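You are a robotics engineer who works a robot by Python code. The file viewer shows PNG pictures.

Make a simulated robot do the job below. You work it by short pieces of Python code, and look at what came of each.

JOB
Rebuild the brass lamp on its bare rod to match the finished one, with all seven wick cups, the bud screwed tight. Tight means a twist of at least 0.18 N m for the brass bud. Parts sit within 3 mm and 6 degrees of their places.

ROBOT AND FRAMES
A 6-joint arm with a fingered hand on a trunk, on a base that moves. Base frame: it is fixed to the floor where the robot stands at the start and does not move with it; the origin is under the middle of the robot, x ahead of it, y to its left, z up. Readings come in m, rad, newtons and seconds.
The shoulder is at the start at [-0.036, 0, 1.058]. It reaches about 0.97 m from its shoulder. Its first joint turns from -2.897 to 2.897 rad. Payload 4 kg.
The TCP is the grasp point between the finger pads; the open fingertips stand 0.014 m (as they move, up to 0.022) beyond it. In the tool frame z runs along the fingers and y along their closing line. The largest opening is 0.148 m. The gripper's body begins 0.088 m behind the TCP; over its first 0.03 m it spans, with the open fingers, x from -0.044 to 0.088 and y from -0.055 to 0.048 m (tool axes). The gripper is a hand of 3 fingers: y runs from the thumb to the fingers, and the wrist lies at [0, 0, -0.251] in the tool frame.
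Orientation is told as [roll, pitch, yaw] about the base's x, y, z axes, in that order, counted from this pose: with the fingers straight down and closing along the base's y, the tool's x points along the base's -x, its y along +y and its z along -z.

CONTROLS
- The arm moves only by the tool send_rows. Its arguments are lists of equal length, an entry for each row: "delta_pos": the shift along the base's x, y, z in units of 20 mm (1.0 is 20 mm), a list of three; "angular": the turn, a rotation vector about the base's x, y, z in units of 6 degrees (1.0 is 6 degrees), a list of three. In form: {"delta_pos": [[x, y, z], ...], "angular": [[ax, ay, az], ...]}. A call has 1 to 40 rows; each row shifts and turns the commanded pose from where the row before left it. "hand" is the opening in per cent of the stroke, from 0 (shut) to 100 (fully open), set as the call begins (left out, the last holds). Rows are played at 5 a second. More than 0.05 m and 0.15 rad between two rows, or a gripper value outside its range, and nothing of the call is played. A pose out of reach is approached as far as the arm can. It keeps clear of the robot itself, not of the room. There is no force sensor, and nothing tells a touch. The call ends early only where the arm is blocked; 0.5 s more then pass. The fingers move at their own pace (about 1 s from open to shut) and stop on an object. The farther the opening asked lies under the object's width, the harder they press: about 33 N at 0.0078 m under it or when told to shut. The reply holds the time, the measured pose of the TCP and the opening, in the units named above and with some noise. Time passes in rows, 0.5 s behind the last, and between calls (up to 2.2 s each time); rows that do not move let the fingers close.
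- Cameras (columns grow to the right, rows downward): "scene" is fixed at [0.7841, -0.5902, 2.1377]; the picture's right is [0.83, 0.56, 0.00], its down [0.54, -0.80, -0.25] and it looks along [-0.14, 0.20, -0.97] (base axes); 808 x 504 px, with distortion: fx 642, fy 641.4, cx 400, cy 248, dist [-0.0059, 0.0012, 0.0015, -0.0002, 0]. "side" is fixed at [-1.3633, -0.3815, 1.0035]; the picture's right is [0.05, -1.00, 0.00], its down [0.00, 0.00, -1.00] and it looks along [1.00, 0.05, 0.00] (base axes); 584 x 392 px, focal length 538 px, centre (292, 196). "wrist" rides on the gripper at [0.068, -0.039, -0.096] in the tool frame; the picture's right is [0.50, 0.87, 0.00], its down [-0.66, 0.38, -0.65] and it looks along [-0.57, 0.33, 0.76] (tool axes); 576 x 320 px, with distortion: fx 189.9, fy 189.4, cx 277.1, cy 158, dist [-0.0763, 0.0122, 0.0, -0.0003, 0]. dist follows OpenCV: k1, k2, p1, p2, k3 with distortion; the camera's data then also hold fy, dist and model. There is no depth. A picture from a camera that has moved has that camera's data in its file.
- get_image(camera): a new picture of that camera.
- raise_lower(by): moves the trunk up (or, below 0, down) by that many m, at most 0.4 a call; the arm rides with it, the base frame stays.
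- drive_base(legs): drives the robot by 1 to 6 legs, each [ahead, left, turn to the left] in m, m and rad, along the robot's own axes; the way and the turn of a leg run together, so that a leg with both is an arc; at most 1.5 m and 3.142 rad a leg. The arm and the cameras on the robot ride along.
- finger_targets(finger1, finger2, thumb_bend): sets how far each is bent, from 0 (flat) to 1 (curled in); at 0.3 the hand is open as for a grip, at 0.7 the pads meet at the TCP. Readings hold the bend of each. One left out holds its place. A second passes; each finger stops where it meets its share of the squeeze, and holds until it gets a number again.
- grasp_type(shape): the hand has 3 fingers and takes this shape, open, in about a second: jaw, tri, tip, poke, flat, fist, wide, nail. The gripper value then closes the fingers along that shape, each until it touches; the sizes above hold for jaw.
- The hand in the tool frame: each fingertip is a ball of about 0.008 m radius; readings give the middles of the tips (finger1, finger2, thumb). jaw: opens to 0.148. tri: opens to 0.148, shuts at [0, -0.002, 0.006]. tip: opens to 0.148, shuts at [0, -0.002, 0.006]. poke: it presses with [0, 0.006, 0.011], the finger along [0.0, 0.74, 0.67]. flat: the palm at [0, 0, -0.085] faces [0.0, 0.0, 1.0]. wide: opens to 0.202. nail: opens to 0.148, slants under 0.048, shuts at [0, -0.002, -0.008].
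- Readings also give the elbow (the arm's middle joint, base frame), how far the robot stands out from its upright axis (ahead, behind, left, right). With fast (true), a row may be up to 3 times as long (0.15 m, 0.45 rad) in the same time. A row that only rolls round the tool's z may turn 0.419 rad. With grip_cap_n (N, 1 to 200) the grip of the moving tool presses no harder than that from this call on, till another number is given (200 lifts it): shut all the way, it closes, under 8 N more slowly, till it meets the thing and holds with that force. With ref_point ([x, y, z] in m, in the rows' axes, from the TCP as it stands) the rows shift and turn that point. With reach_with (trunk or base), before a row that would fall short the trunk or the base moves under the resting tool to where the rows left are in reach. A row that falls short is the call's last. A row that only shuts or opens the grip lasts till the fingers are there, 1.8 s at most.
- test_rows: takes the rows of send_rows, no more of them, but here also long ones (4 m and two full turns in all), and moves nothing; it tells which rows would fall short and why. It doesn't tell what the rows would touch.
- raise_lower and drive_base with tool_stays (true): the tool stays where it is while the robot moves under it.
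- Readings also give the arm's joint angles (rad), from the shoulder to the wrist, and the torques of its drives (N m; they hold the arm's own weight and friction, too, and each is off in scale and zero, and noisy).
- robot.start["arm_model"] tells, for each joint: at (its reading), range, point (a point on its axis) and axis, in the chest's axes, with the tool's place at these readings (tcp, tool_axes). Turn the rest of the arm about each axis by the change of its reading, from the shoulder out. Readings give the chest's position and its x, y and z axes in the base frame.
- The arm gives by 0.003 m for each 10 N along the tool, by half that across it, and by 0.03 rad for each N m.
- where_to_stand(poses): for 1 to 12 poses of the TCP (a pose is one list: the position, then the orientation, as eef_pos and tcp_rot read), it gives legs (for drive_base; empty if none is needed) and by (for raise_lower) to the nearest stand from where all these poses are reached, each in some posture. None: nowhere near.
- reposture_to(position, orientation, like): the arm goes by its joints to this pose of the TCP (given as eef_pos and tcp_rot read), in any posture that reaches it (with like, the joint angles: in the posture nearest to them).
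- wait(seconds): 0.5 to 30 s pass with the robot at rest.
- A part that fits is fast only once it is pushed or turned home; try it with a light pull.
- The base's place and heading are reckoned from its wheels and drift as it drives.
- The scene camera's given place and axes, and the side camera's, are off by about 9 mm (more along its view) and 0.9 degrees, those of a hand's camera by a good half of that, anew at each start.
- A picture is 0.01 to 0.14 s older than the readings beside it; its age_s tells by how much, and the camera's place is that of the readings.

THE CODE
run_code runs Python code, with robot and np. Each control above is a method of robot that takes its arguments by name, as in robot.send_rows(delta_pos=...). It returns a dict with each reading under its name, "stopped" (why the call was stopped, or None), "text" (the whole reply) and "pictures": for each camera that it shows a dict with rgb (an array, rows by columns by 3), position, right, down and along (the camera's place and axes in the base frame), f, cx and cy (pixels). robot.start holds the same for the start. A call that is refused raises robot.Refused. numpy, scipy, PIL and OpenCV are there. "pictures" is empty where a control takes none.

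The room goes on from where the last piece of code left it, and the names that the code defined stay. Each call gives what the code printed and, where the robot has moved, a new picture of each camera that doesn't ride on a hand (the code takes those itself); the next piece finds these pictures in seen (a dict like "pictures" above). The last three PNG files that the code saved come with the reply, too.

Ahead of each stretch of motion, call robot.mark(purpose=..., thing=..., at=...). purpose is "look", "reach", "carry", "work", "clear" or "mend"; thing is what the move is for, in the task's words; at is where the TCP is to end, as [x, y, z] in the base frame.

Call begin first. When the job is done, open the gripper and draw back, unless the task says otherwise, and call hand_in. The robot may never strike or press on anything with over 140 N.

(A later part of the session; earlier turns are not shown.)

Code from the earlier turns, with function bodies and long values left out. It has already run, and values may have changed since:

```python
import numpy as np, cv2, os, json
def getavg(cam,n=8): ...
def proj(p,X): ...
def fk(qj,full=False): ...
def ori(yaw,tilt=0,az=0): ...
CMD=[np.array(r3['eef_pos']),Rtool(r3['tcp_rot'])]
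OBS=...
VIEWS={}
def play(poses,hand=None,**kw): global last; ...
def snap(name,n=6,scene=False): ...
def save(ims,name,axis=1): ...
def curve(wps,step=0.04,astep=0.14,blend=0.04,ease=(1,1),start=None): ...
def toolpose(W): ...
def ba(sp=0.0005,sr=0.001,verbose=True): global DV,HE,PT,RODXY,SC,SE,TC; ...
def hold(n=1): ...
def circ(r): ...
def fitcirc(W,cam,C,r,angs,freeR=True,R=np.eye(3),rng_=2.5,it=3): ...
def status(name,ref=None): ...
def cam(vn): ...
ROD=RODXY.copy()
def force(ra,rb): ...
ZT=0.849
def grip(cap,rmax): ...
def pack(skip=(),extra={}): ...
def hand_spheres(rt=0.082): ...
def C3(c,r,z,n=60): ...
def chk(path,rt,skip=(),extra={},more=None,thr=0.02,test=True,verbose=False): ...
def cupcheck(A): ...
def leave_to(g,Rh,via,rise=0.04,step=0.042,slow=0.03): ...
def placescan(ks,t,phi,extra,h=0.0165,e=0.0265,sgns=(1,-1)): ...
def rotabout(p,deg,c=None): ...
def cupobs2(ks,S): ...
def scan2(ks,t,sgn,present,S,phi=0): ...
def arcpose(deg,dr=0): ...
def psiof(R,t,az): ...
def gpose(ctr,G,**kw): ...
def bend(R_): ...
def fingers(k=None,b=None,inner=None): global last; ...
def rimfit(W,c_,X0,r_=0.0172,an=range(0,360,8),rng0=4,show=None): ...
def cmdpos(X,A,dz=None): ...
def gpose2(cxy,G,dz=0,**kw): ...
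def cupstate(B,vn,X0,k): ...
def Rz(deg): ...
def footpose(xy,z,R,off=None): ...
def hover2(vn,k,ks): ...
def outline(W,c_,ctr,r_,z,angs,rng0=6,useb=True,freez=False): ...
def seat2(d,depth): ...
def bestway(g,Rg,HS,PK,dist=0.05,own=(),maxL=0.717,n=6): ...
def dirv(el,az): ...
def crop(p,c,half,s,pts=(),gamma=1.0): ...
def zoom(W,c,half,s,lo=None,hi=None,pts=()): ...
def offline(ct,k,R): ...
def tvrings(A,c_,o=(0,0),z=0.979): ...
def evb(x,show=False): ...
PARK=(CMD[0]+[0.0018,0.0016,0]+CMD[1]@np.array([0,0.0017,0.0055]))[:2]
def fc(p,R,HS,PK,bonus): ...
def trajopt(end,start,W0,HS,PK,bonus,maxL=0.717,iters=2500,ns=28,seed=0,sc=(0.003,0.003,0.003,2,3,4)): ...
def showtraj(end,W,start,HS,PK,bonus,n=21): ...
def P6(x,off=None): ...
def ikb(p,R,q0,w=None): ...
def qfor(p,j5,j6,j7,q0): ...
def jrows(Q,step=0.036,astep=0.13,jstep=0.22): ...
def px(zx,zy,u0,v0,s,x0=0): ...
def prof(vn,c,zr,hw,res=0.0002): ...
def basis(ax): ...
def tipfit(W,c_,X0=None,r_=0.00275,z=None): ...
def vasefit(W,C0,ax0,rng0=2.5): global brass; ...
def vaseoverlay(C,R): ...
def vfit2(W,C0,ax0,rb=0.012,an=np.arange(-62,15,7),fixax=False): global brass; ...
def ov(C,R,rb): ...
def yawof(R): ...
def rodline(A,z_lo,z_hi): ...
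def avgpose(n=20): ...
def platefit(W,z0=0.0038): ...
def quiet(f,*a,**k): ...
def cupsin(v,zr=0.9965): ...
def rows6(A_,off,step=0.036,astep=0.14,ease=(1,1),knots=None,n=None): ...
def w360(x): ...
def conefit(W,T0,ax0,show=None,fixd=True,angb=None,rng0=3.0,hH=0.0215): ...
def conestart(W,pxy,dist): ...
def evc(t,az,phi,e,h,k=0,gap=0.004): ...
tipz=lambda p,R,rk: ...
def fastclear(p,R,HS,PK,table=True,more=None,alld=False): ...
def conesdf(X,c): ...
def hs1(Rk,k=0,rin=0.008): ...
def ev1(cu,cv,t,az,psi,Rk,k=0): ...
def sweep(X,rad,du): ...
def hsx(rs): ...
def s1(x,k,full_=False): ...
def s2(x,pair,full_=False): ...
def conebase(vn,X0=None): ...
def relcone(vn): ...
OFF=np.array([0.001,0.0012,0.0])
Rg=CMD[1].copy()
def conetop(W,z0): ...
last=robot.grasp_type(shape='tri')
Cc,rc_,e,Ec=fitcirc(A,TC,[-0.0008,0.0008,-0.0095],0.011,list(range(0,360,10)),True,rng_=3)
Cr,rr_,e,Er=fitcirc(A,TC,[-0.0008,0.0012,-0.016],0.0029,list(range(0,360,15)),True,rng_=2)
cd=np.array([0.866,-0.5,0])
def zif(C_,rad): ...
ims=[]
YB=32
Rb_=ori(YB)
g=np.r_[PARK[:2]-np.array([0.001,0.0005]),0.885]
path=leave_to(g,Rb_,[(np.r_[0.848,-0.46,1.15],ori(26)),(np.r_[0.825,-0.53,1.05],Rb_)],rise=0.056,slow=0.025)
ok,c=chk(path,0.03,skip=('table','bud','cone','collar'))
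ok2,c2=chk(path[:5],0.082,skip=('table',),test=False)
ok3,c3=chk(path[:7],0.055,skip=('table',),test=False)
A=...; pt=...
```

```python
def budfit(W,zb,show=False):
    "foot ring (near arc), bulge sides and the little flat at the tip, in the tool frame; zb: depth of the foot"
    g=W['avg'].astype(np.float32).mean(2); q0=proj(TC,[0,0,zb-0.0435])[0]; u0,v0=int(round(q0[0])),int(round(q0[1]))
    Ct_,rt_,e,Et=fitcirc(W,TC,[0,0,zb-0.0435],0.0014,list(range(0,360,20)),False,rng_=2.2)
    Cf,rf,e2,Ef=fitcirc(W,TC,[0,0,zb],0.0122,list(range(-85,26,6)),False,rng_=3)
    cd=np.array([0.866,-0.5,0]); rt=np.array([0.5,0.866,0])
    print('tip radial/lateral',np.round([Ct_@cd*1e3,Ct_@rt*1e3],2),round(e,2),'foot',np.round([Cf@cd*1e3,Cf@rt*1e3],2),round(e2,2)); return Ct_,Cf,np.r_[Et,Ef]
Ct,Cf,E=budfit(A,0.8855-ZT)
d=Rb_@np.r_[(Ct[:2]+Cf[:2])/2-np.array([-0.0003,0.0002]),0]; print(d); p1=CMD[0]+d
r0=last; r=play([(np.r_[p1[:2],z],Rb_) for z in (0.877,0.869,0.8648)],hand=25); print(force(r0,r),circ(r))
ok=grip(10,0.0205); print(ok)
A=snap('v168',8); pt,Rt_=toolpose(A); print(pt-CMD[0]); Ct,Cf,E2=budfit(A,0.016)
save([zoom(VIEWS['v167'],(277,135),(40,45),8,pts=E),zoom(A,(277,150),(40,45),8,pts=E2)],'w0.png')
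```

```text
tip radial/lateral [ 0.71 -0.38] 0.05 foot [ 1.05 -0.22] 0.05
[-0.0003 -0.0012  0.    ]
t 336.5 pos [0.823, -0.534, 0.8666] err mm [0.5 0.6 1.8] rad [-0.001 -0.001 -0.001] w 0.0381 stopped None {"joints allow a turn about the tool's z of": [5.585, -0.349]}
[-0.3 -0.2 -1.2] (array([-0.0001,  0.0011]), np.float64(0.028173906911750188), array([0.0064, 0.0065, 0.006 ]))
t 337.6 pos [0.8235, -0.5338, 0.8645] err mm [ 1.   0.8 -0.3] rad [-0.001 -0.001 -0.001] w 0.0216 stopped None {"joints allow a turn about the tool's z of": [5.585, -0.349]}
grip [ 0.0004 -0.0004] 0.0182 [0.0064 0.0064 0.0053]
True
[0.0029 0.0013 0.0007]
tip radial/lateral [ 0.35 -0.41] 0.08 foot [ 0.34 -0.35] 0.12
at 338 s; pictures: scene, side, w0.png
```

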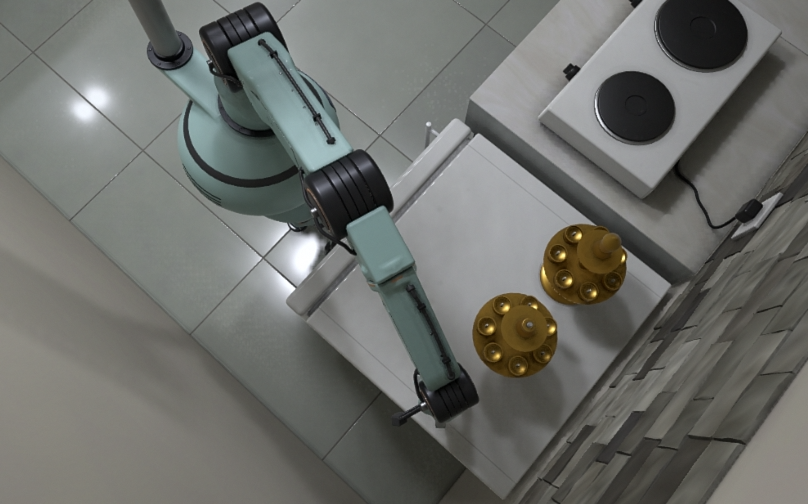

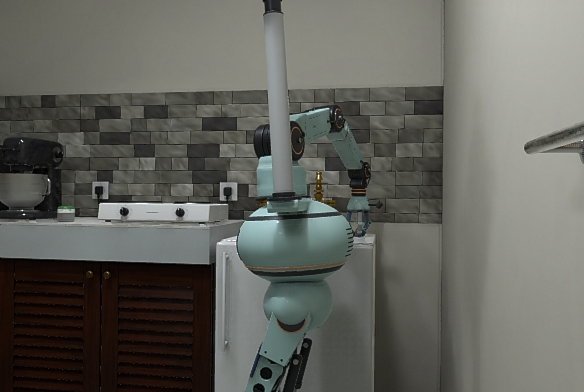

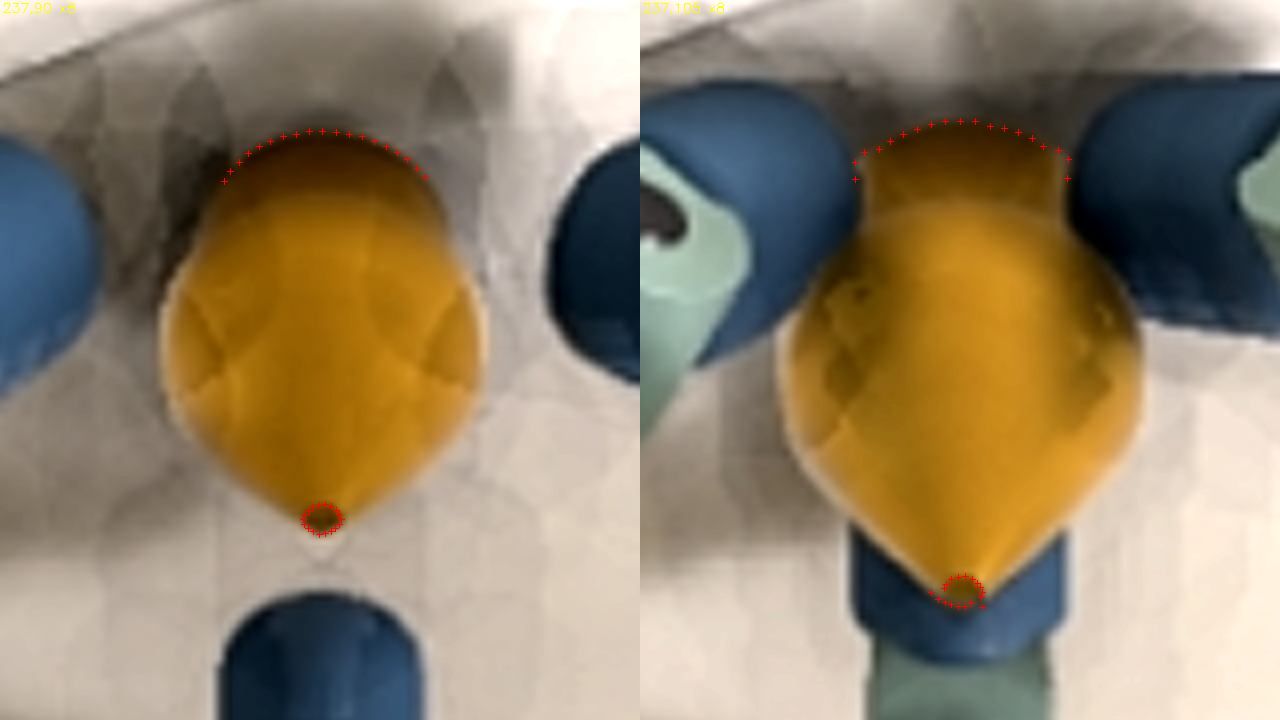

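```python
OBS.pop('bud',None)
YS=62; Rs=ori(YS); RODC=np.array([0.8741,-0.3737]); RT=1.1215; hb=np.array([0.0,0.0,0.016]); tgt=np.r_[RODC,RT+0.008]-Rs@hb; p0=CMD[0].copy()
pre=[(p0+[0,0,z],Rb_) for z in (0.006,0.018)]
path=pre+curve([(p0+[0,0,0.08],Rb_),(np.r_[0.828,-0.515,1.08],ori(38)),(np.r_[0.858,-0.43,tgt[2]+0.018],ori(54)),(tgt+[0,0,0.014],Rs)],step=0.036,blend=[0.03,0.05,0.04],start=pre[-1],ease=(0,0))+[(tgt+[0,0,z],Rs) for z in (0.006,0.002,0)]
ok,c=chk(path,0.018,skip=('table',),more=np.array([[0.008*np.cos(a),0.008*np.sin(a),0.012,0.0042] for a in np.arange(6)*1.047]+[[0,0,-0.005,0.0147]]))
robot.mark(purpose='carry',thing='bud',at=[float(tgt[0]),float(tgt[1]),1.1355])
if ok and c>0.004:
    r=play(path); A=status('v169'); print(r['joint angles']); Ct,Cf,E=budfit(A,0.016); c_=cam('v169'); pt,Rt_=toolpose(A); print(pt-CMD[0])
    ca=YS+210
    xp,Ep=outline(A,c_,ROD,0.039,1.0695,range(ca-100,ca+101,5),rng0=3,useb=False)
    xh,Eh=outline(A,c_,ROD,0.016,1.083,range(ca-80,ca+81,8),rng0=2,useb=False)
    xc,Ec=outline(A,c_,ROD,0.0108,1.1137,range(ca-70,ca+71,8),rng0=1.5,useb=False)
    for x in (xp,xh,xc): t_=(x-pt)@Rt_; print('radial/lateral',np.round([t_@cd*1e3,t_@np.array([0.5,0.866,0])*1e3],2))
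    save(zoom(A,(277,130),(60,60),8,pts=np.r_[E,Ep,Eh,Ec]),'w0.png')
```

```text
rows 16 clear {'rod': (9.0, 15), 'collar': (14.8, 15)} L 0.7042 j7 [-2.88 -2.62] j6min 0.97 dq 0.07
every row is in reach
t 341.2 pos [0.8754, -0.3732, 1.1458] err mm [1.3 0.5 0.3] rad [0.002 0.004 0.001] w 0.0215 stopped None {"joints allow a turn about the tool's z of": [5.76, 0.0]}
fk-cmd [1.1 0.8 1.1] tq [1.7, -26.93, 0.28, -7.65, 0.1, -0.15, 0.2] circ (array([ 0.0006, -0.0001]), np.float64(0.017858120134861783), array([0.0064, 0.0058, 0.0052]))
[1.625, 0.895, 0.0, 0.719, 0.072, 1.536, -2.876]
tip radial/lateral [ 0.9  -0.25] 0.32 foot [ 1.32 -0.46] 0.08
[0.0015 0.0017 0.0011]
ctr off [-0.5  0.2 -0. ] res 0.38
ctr off [-0.5 -1.1 -0. ] res 0.15
ctr off [-0.7 -0.8  0. ] res 0.08
radial/lateral [-0.15 -0.6 ]
radial/lateral [ 1.13 -0.43]
radial/lateral [ 0.84 -0.19]
at 341 s; pictures: scene, side, w0.png
```

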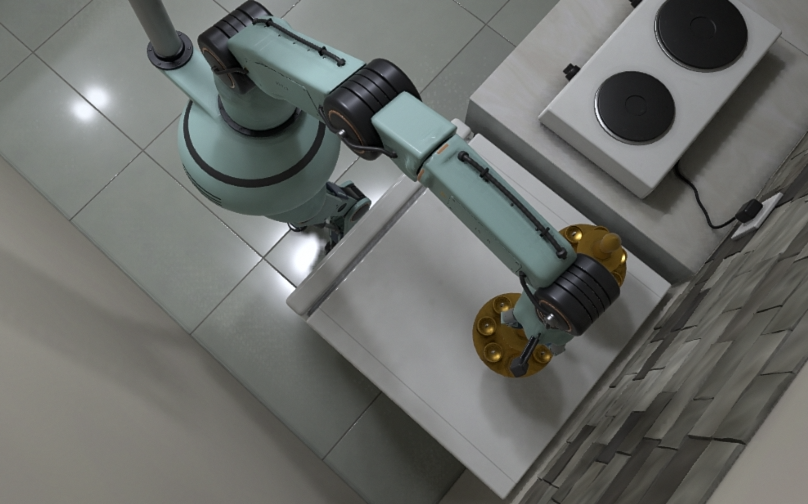

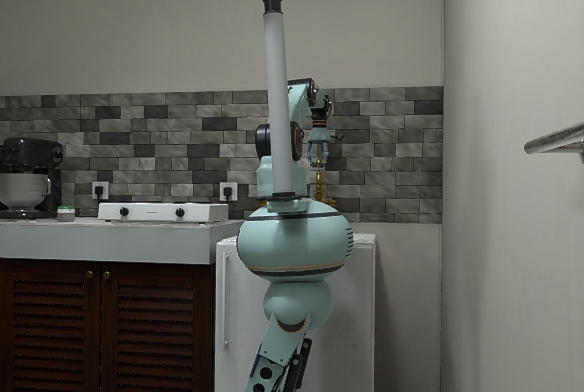

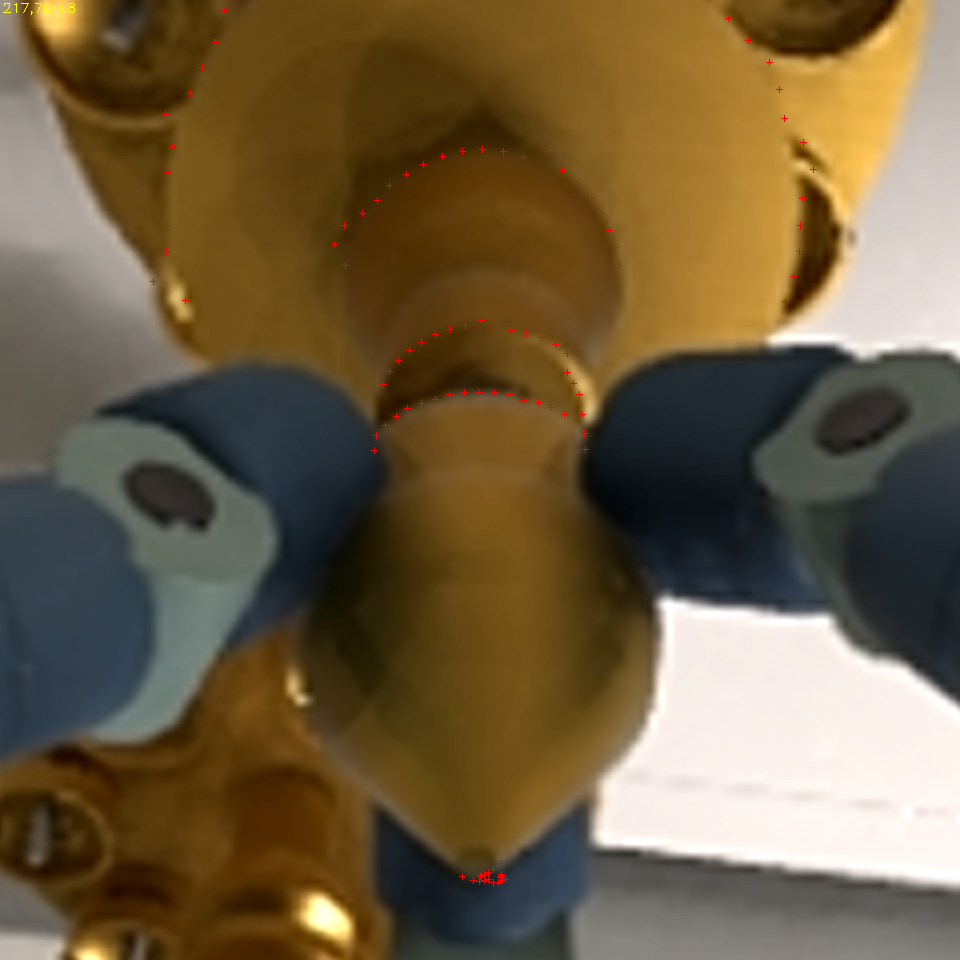

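```python
def budtip(W):
    "lowest point of the bud's outline in the picture (its tip) and the foot"
    a=W['avg'].astype(np.float32); b=(a[...,0]-a[...,2])/(a.sum(2)+30); u0=int(round(np.argmax(cv2.blur(np.clip(b[165:183,262:293]-0.05,0,0.1).sum(0)[None],(5,1))[0])+262))
    pr=b[160:200,u0-1:u0+2].mean(1); i=np.argmax(pr<0.02); v=160+i-1+(pr[i-1]-0.02)/(pr[i-1]-pr[i])
    w=np.clip(b[int(v)-9:int(v)-2,258:297]-0.02,0,0.08); u=(w.sum(0)@np.arange(258,297))/w.sum(); return np.round([u,v],2)
print(budtip(VIEWS['v168']),budtip(VIEWS['v169']))
r0=last; rfree=last; p0=CMD[0].copy()
r=play([(p0-[0,0,z],Rs) for z in (0.004,0.0075,0.0095,0.0105)]); A=status('v170'); print(force(r0,r),toolpose(A)[0]-CMD[0],budtip(A)); Ct,Cf,E=budfit(A,0.016)
save(zoom(A,(277,135),(50,55),8),'w0.png')
```

```text
[276.6  180.64] [272.79 179.56]
t 342.4 pos [0.8752, -0.3738, 1.1359] err mm [ 1.1 -0.1  0.9] rad [0.002 0.004 0.001] w 0.0216 stopped None {"joints allow a turn about the tool's z of": [5.76, 0.0]}
fk-cmd [ 1.  -0.9  1.1] tq [2.26, -26.74, 0.35, -7.12, -0.24, -0.3, 0.25] circ (array([ 0.0006, -0.0001]), np.float64(0.017858120134861783), array([0.0064, 0.0058, 0.0052]))
[-0.2  1.3  0.8] [ 0.0013 -0.      0.0015] [277.   153.87]
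tip radial/lateral [1.14 0.18] 0.19 foot [ 0.89 -0.37] 0.23
at 342 s; pictures: scene, side, w0.png
```

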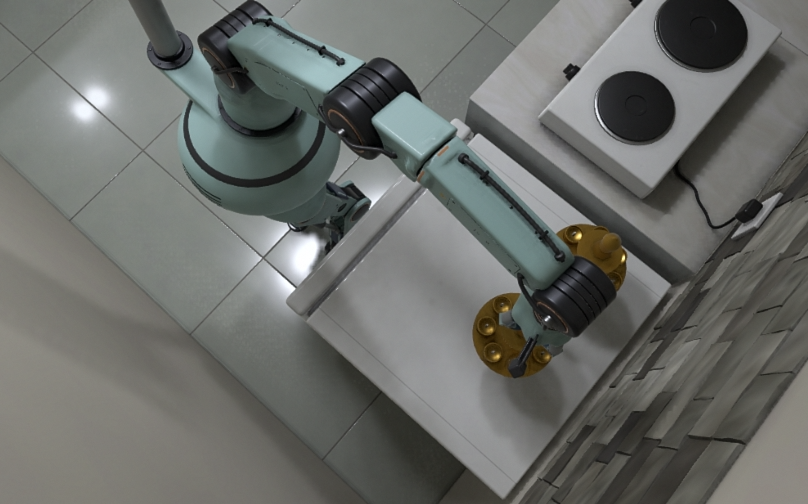

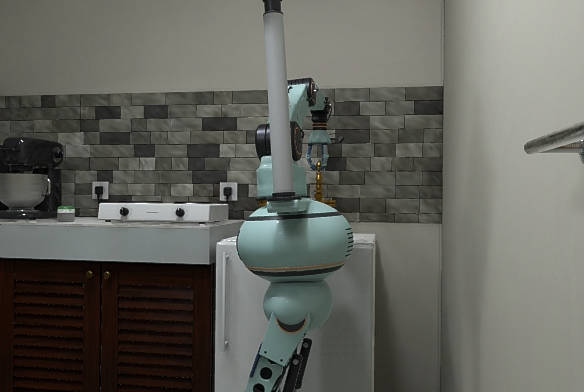

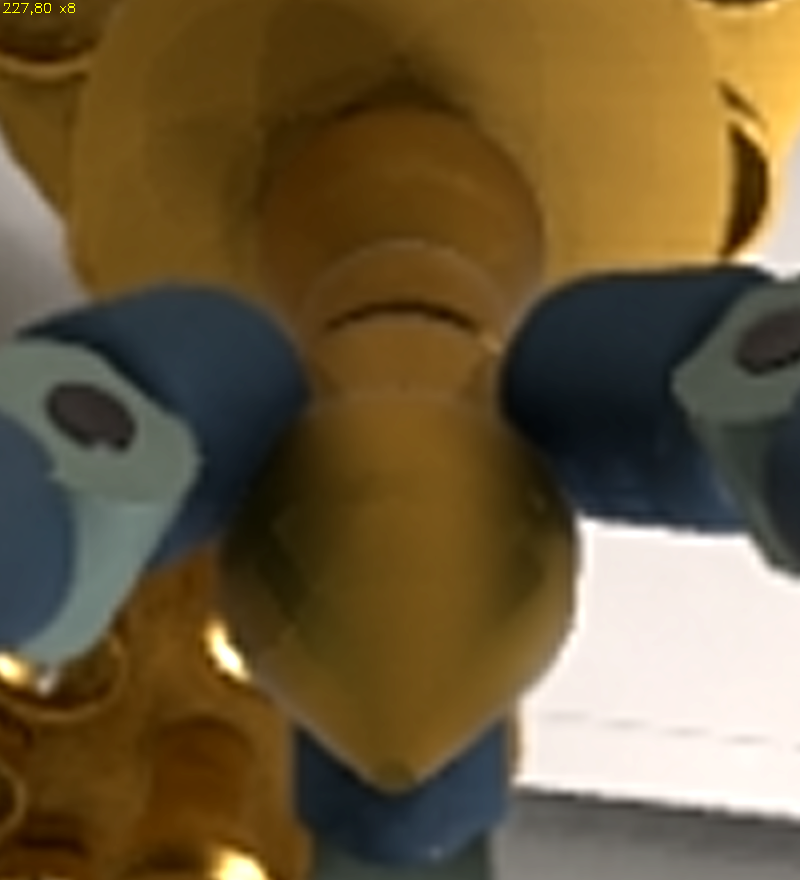

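```python
def tipdot(W,q0=(276.3,177.0)):
    "centre of the little dark flat on the bud's tip, and the outline's lowest point"
    a=W['avg'].astype(np.float32); b=(a[...,0]-a[...,2])/(a.sum(2)+30); u0=int(round(q0[0])); v0=int(round(q0[1]))
    up=cv2.resize(b[v0-12:v0+13,u0-12:u0+13],None,fx=8,fy=8,interpolation=cv2.INTER_CUBIC); m=up>0.03; m[:, :16]=0; m[:,-16:]=0
    n,lab=cv2.connectedComponents(m.astype(np.uint8)); m=lab==lab[20,100]; ys,xs=np.nonzero(m); vb=ys.max(); ub=xs[ys>vb-40].mean()
    return np.round([u0-12+(ub-3.5)/8,v0-12+(vb-3.5)/8],2)
for v in ('v168','v169','v170'): print(v,tipdot(VIEWS[v]))
r0=last; p0=CMD[0].copy()
r=play([(p0-[0,0,z],Rs) for z in (0.001,0.002)]); A=status('v171'); print(force(r0,r),force(rfree,r),toolpose(A)[0]-CMD[0],tipdot(A))
save(zoom(A,(277,135),(50,55),8),'w0.png')
```

```text
v168 [276.65 180.69]
v169 [275.8  179.56]
v170 [275.64 179.06]
t 343.1 pos [0.875, -0.3735, 1.1334] err mm [0.9 0.2 0.4] rad [0.001 0.005 0.001] w 0.0216 stopped None {"joints allow a turn about the tool's z of": [5.76, 0.0]}
fk-cmd [1.  0.  1.1] tq [2.45, -27.47, 0.72, -7.87, -0.26, -0.35, 0.25] circ (array([0.0004, 0.    ]), np.float64(0.017945269357508654), array([0.0064, 0.0053, 0.0052]))
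[-0.2  0.2 -1.4] [-0.4  1.5 -0.6] [ 0.001   0.0021 -0.001 ] [276.3  180.19]
at 343 s; pictures: scene, side, w0.png
```

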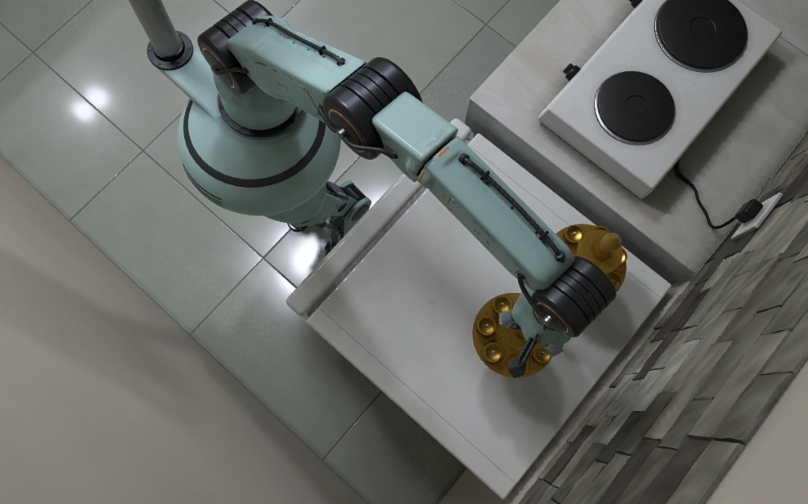

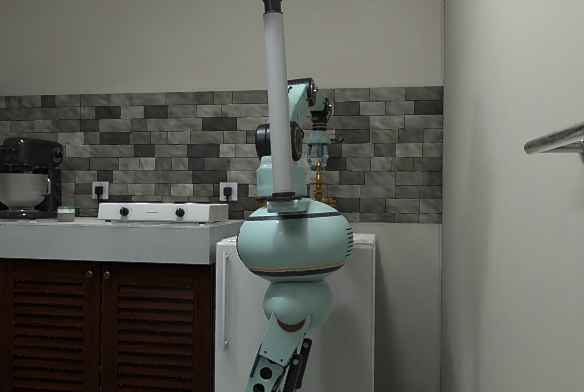

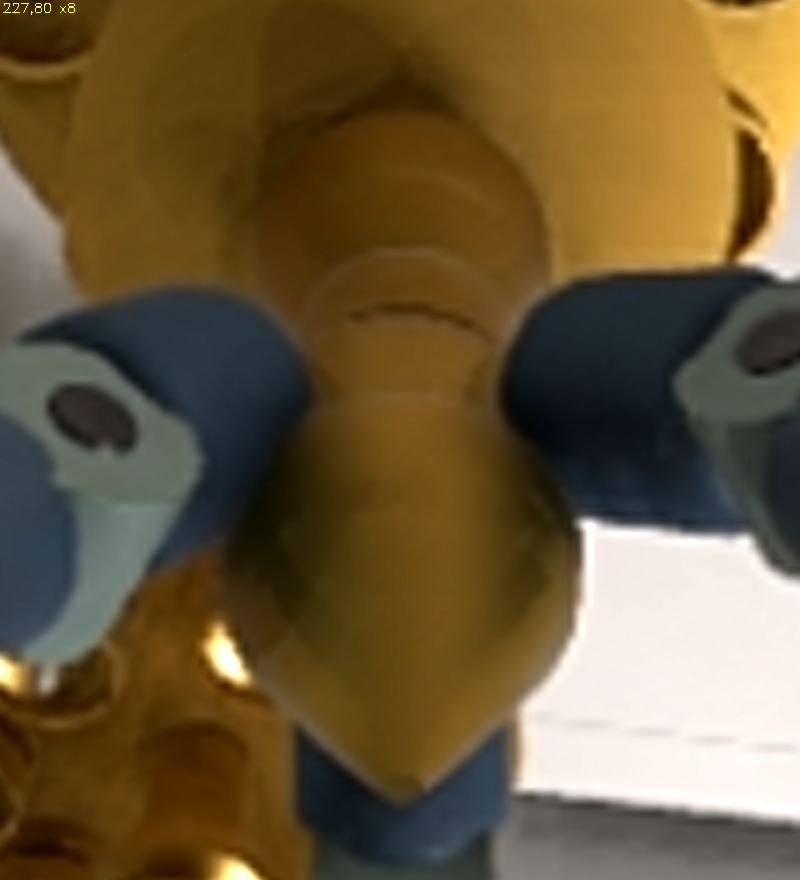

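```python
def colprof(W):
    g=W['avg'].astype(np.float32); b=g[...,2]/(g.sum(2)+10); l=g.mean(2); return l[105:135,274:281].mean(1)
r0=last; p0=CMD[0].copy()
r=play([(p0-[0,0,z],Rs) for z in (0.0008,0.0015)]); A=status('v172'); print(force(r0,r),force(rfree,r),toolpose(A)[0]-CMD[0],tipdot(A))
save([zoom(VIEWS[v],(277,122),(22,22),10,lo=20,hi=130) for v in ('v170','v171','v172')],'w0.png')
```

```text
t 343.8 pos [0.8745, -0.3737, 1.133] err mm [0.4 0.  1.5] rad [0.001 0.003 0.001] w 0.022 stopped None {"joints allow a turn about the tool's z of": [5.76, 0.0]}
fk-cmd [0.7 0.2 1.8] tq [3.1, -23.94, 0.81, -6.4, -0.45, 0.55, 0.18] circ (array([-0.0002,  0.    ]), np.float64(0.01793812832676671), array([0.0052, 0.0057, 0.0052]))
[3.4 0.2 3.8] [3.  1.6 3.2] [0.0009 0.002  0.001 ] [275.66 180.94]
at 344 s; pictures: scene, side, w0.png
```

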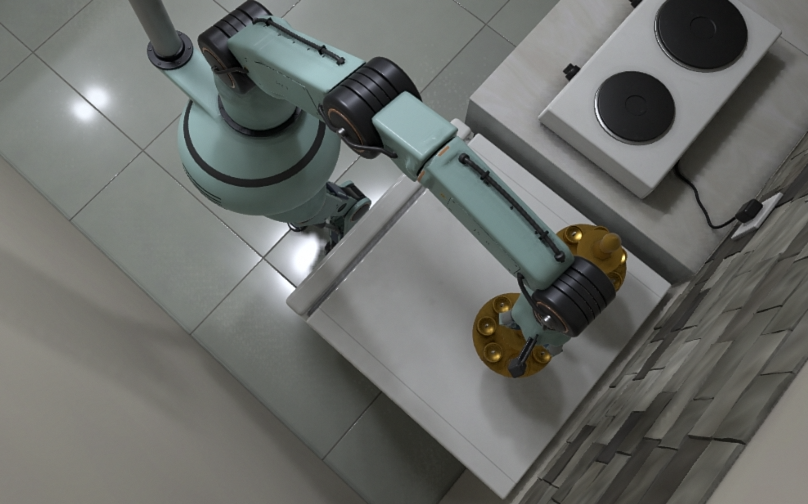

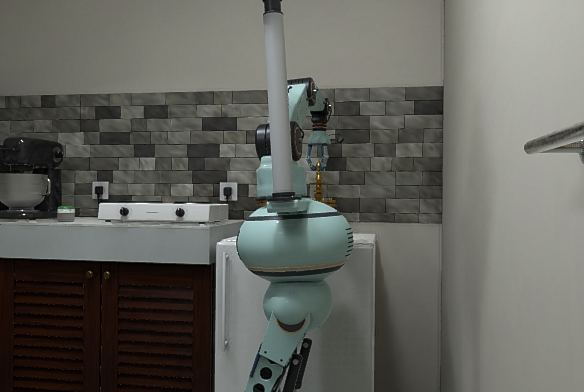

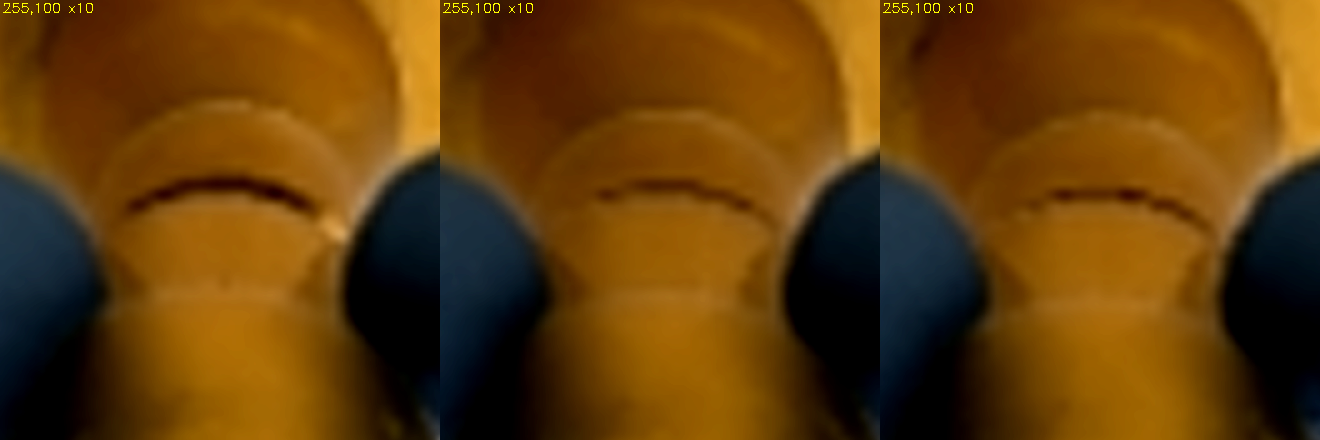

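```python
YAW=[62.0]
def roll(dy,n=None,hand=None,pre=0,**kw):
    n=n or int(np.ceil(abs(dy)/23.5)); y0=YAW[0]; p=CMD[0].copy()
    r=play(hold(pre)+[(p,ori(y0+dy*k/n)) for k in range(1,n+1)],hand=hand,**kw); YAW[0]=y0+dy
    print('   yaw',YAW[0],'j7',r['joint angles'][6],'tq',r['joint torques'],'circ',np.round(circ(r)[0]*1e3,1),round(circ(r)[1]*1e3,1),circ(r)[2]); return r
robot.mark(purpose='work',thing='bud',at=[float(x) for x in CMD[0]])
r=roll(-165); A=snap('v173',8); print(force(rfree,r),toolpose(A)[0]-CMD[0],fk(r['joint angles'])[0]-CMD[0],tipdot(A))
save([zoom(VIEWS['v172'],(277,140),(40,50),7,lo=10,hi=170),zoom(A,(277,140),(40,50),7,lo=10,hi=170)],'w0.png')
```

```text
t 345.8 pos [0.8768, -0.3726, 1.1321] err mm [2.7 1.1 0.6] rad [-0.001 -0.002  0.003] w 0.0212 stopped None {"joints allow a turn about the tool's z of": [2.967, -2.967]}
   yaw -103.0 j7 -0.002 tq [3.09, -25.41, 0.79, -6.55, -0.13, 0.36, 0.18] circ [0.2 0.6] 17.4 [0.0061 0.0057 0.0053]
[2.2 0.8 1.9] [0.0008 0.002  0.0012] [ 0.0012 -0.0002  0.0016] [277.16 180.44]
at 346 s; pictures: scene, side, w0.png
```

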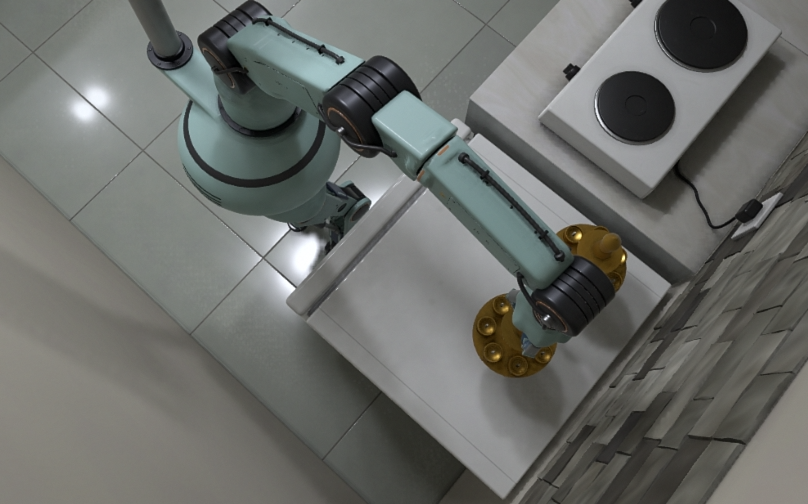

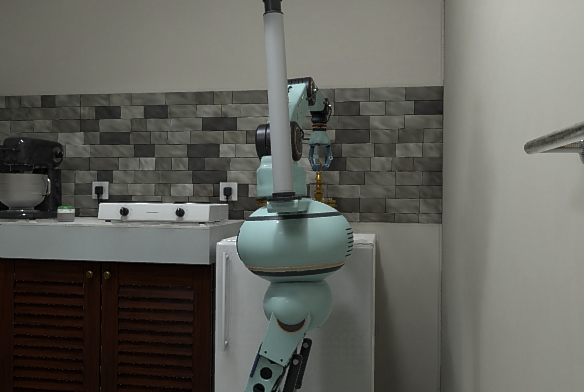

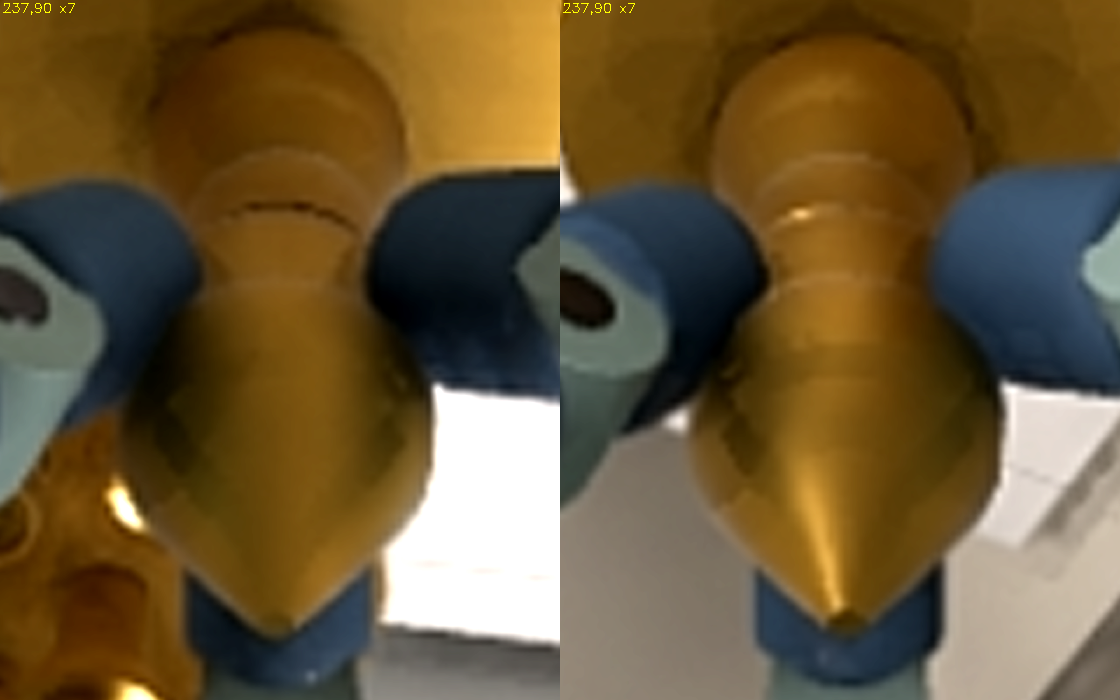

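```python
r=roll(-166); A=snap('v174',8); print(force(rfree,r),toolpose(A)[0]-CMD[0],fk(r['joint angles'])[0]-CMD[0],tipdot(A))
Sd=getavg('side',10)
save([zoom(VIEWS['v172'],(277,140),(40,50),7,lo=10,hi=170),zoom(A,(277,140),(40,50),7,lo=10,hi=170)],'w0.png')
```

```text
t 348.0 pos [0.8765, -0.3725, 1.1317] err mm [2.4 1.2 0.2] rad [ 0.001 -0.001 -0.004] w 0.0211 stopped None {"joints allow a turn about the tool's z of": [0.0, -5.76]}
   yaw -269.0 j7 2.901 tq [2.07, -26.21, 0.77, -7.18, 0.19, -0.31, 0.19] circ [-0.3  0.4] 18.2 [0.0061 0.0058 0.0038]
[-0.6  0.   1.3] [0.0015 0.0014 0.001 ] [ 0.0013 -0.0006  0.0019] [276.39 181.69]
at 348 s; pictures: scene, side, w0.png
```

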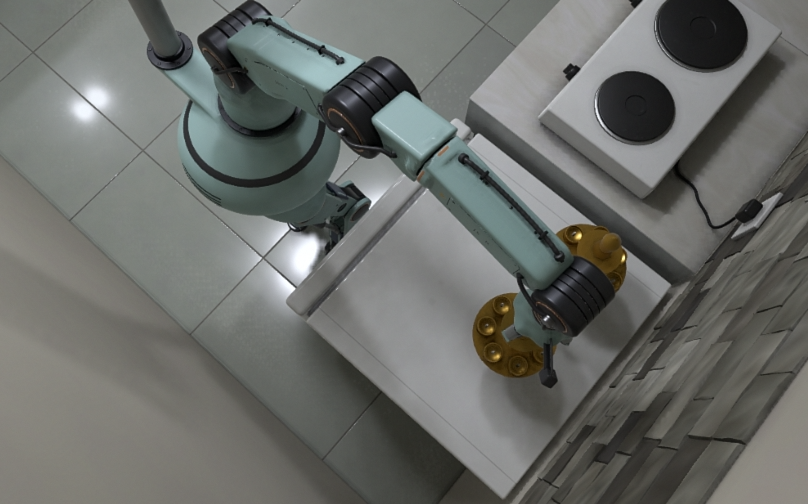

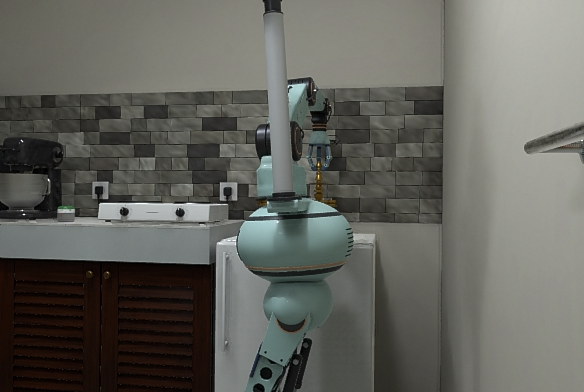

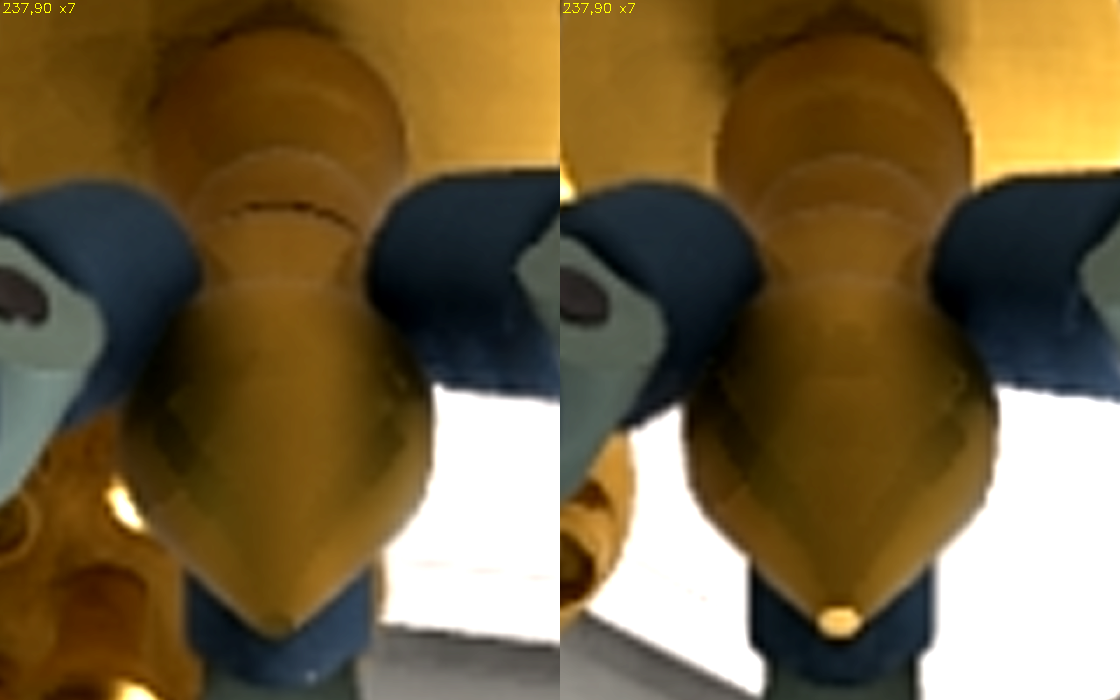

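```python
r=play(hold(),hand=23,grip_cap_n=200); print(circ(r)); A0=snap('v175',8); print(tipdot(A0),toolpose(A0)[0]-CMD[0])
if circ(r)[1]>0.023:
    r=roll(331)
    A=snap('v176',8); print(tipdot(A),toolpose(A)[0]-CMD[0])
    save([zoom(A0,(277,140),(40,50),7,lo=10,hi=170),zoom(A,(277,140),(40,50),7,lo=10,hi=170)],'w0.png')
```

```text
t 348.9 pos [0.8765, -0.3724, 1.1316] err mm [2.4 1.3 0.1] rad [ 0.001  0.    -0.001] w 0.035 stopped None {"joints allow a turn about the tool's z of": [0.0, -5.76]}
(array([ 0.0004, -0.    ]), np.float64(0.025074291276012017), array([0.0061, 0.006 , 0.005 ]))
[276.41 181.69] [0.0014 0.0014 0.001 ]
t 352.4 pos [0.8769, -0.3727, 1.1316] err mm [2.8 1.  0.1] rad [-0.     0.001  0.007] w 0.0352 stopped None {"joints allow a turn about the tool's z of": [5.76, 0.0]}
   yaw 62.0 j7 -2.885 tq [2.05, -25.99, 0.67, -7.32, 0.09, -0.13, 0.28] circ [ 0.4 -0. ] 25.1 [0.0061 0.006  0.005 ]
[276.73 181.06] [0.002  0.0004 0.001 ]
at 352 s; pictures: scene, side, w0.png
```

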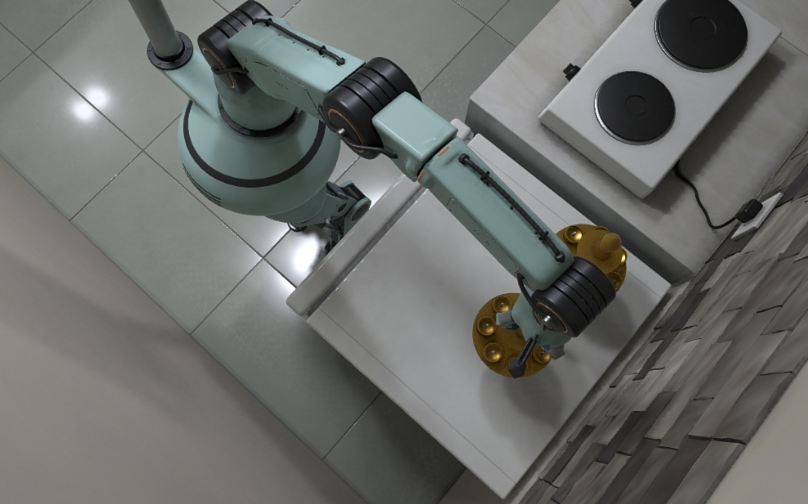

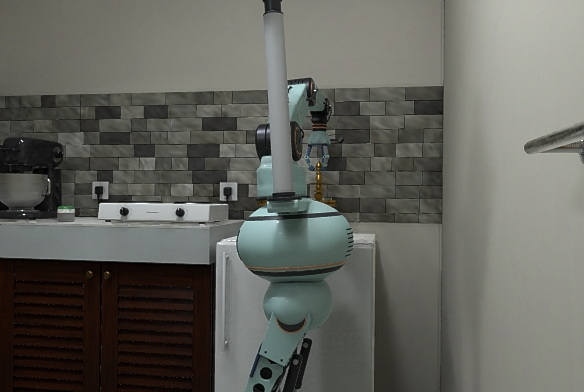

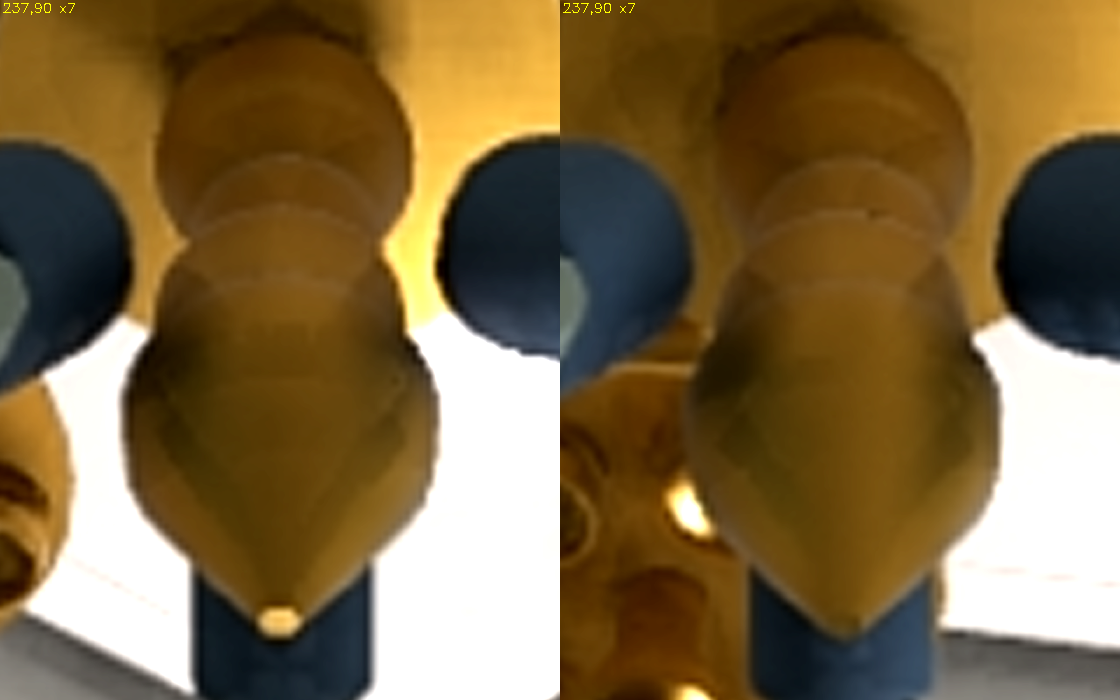

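```python
r=play([(CMD[0]-[0,0,0.001],CMD[1])]+[(CMD[0]-[0,0,0.001],CMD[1])]*2,hand=0,grip_cap_n=10); print(circ(r),r['joint torques'])
if circ(r)[1]>0.0205: r=play(hold()); print(circ(r),r['joint torques'])
r=roll(-165); A0=snap('v177',8); print(force(rfree,r),tipdot(A0),fk(r['joint angles'])[0]-CMD[0])
if abs(r['joint torques'][6]-0.2)<0.09:
    r=roll(-166); A=snap('v178',8); print(force(rfree,r),tipdot(A),fk(r['joint angles'])[0]-CMD[0])
else: A=A0
save([zoom(VIEWS[v],(277,125),(30,32),8,lo=10,hi=150) for v in ('v173','v177','v174')]+[zoom(A,(277,125),(30,32),8,lo=10,hi=150)],'w0.png')
```

```text
t 353.7 pos [0.8749, -0.3732, 1.1294] err mm [ 0.8  0.5 -1.1] rad [0.001 0.003 0.001] w 0.0214 stopped None {"joints allow a turn about the tool's z of": [5.76, 0.0]}
(array([-0.0006, -0.0003]), np.float64(0.01787282867898198), array([0.0058, 0.0063, 0.0063])) [1.16, -26.89, 0.63, -7.71, 0.27, -0.45, 0.19]
t 355.7 pos [0.8758, -0.3734, 1.1314] err mm [1.7 0.3 0.9] rad [-0.003  0.002  0.001] w 0.0214 stopped None {"joints allow a turn about the tool's z of": [2.967, -2.967]}
   yaw -103.0 j7 0.003 tq [3.31, -27.57, 0.23, -7.32, -0.25, 0.3, 0.2] circ [-0. -0.] 18.2 [0.0064 0.0063 0.0063]
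[ 2.2  1.2 -1. ] [276.43 182.31] [ 0.0024  0.0001 -0.0003]
t 358.2 pos [0.8753, -0.374, 1.1294] err mm [ 1.2 -0.3 -1.1] rad [ 0.002 -0.001  0.005] w 0.022 stopped None {"joints allow a turn about the tool's z of": [0.0, -5.76]}
   yaw -269.0 j7 2.89 tq [1.17, -29.65, 0.58, -8.68, 0.35, -0.01, 0.25] circ [-0.7 -0.6] 18.7 [0.0059 0.0059 0.0056]
[ 0.4 -1.1 -3.8] [275.72 183.94] [ 0.0019 -0.0004 -0.0009]
at 358 s; pictures: scene, side, w0.png
```

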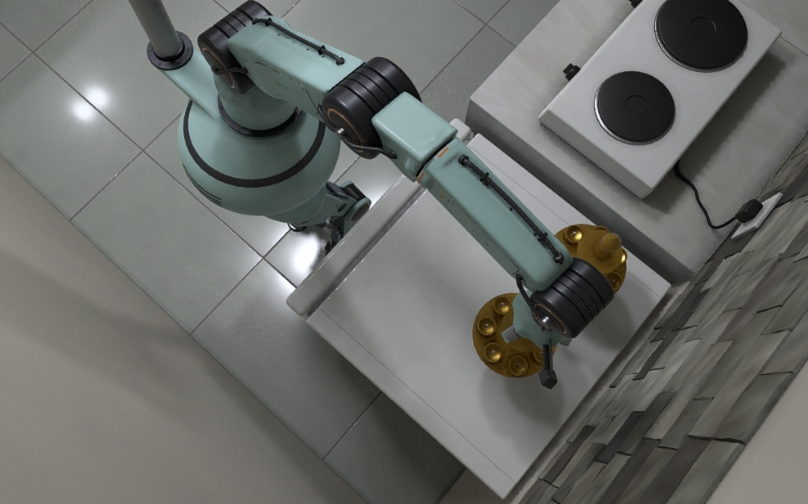

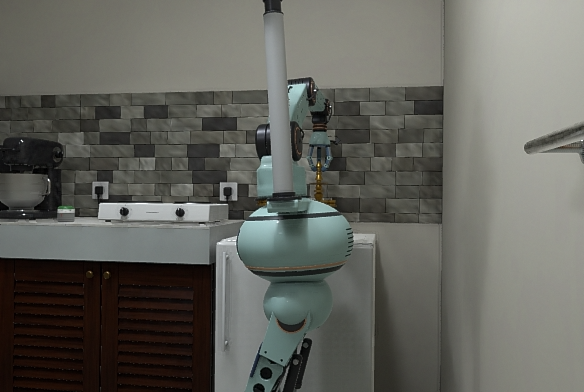

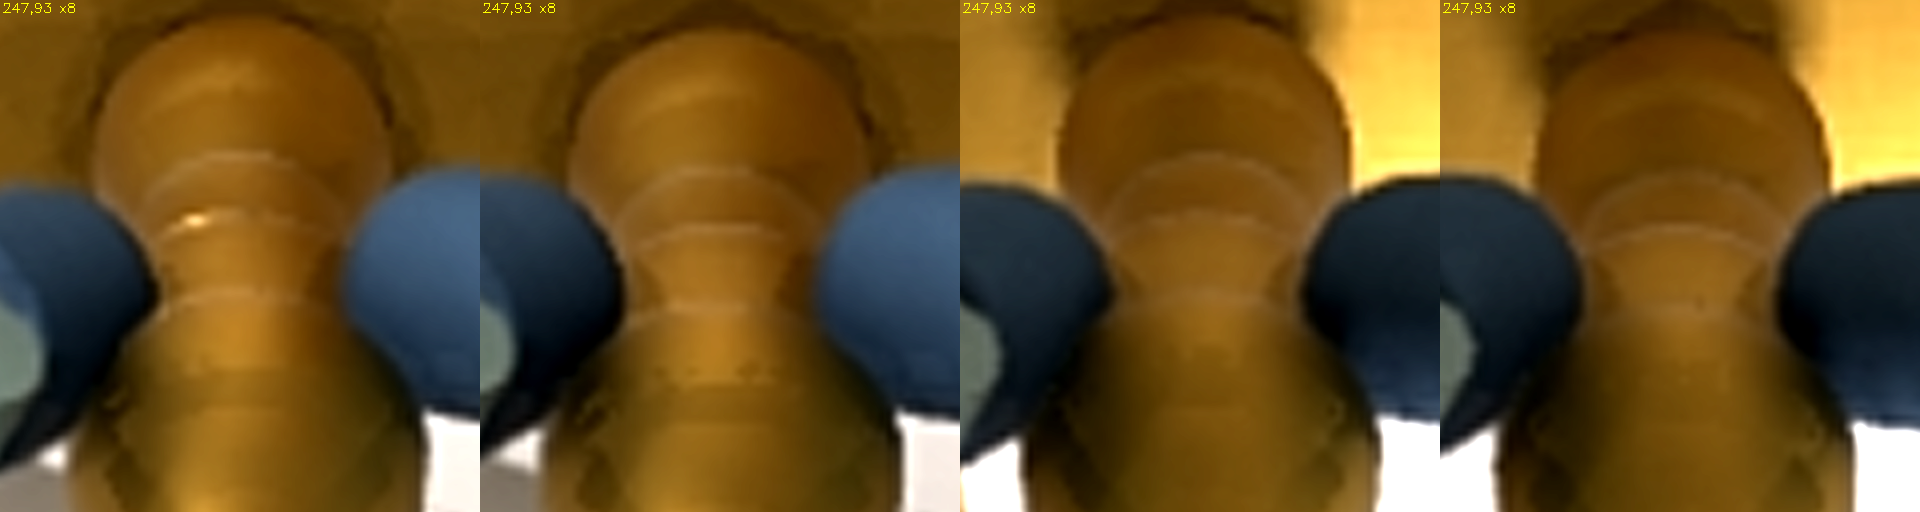

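```python
r=play(hold(),hand=23,grip_cap_n=200); print(circ(r),r['joint torques']); A0=snap('v179',8); print(tipdot(A0),fk(r['joint angles'])[0]-CMD[0])
if circ(r)[1]>0.023:
    r=roll(331); A1=snap('v180',8); print(tipdot(A1))
    r=play([(CMD[0]-[0,0,0.0012],CMD[1])]*3,hand=0,grip_cap_n=10); print(circ(r),r['joint torques'])
    if circ(r)[1]>0.0205: r=play(hold()); print(circ(r),r['joint torques'])
    r=roll(-92); A=snap('v181',8); print(force(rfree,r),tipdot(A),fk(r['joint angles'])[0]-CMD[0])
    save([zoom(VIEWS[v],(277,125),(30,32),8,lo=10,hi=150) for v in ('v176','v180','v181')],'w0.png')
```

```text
t 359.8 pos [0.8755, -0.3752, 1.1316] err mm [ 1.4 -1.5  1.1] rad [ 0.002 -0.001  0.005] w 0.0344 stopped None {"joints allow a turn about the tool's z of": [0.0, -5.76]}
(array([-0.0002,  0.0001]), np.float64(0.024923943043298553), array([0.0053, 0.0061, 0.0064])) [1.72, -25.74, 0.85, -7.55, 0.07, -0.12, 0.2]
[275.8  183.06] [ 0.0012 -0.0014 -0.0002]
t 363.2 pos [0.8756, -0.3749, 1.1318] err mm [ 1.5 -1.2  1.3] rad [ 0.002 -0.002  0.007] w 0.0344 stopped None {"joints allow a turn about the tool's z of": [5.76, 0.0]}
   yaw 62.0 j7 -2.885 tq [1.79, -26.04, 0.5, -6.92, 0.04, -0.12, 0.25] circ [-0.2  0.1] 24.9 [0.0061 0.0061 0.0064]
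[276.56 181.44]
t 364.3 pos [0.876, -0.374, 1.129] err mm [ 1.9 -0.3 -0.3] rad [ 0.001 -0.003  0.002] w 0.021 stopped None {"joints allow a turn about the tool's z of": [5.76, 0.0]}
(array([-0.    ,  0.0005]), np.float64(0.01866748621824887), array([0.0067, 0.006 , 0.0063])) [2.29, -25.75, 0.53, -7.02, 0.05, -0.04, 0.19]
t 365.6 pos [0.8755, -0.3739, 1.1285] err mm [ 1.4 -0.2 -0.8] rad [-0.003 -0.002  0.007] w 0.0226 stopped None {"joints allow a turn about the tool's z of": [4.189, -1.745]}
   yaw -30.0 j7 -1.278 tq [3.54, -27.24, 0.61, -7.35, -0.37, 0.31, 0.18] circ [-0.5 -0. ] 18.2 [0.0049 0.0046 0.0057]
[ 2.3  1.7 -0.7] [277.69 184.06] [ 0.0013 -0.0006 -0.0007]
at 366 s; pictures: scene, side, w0.png
```

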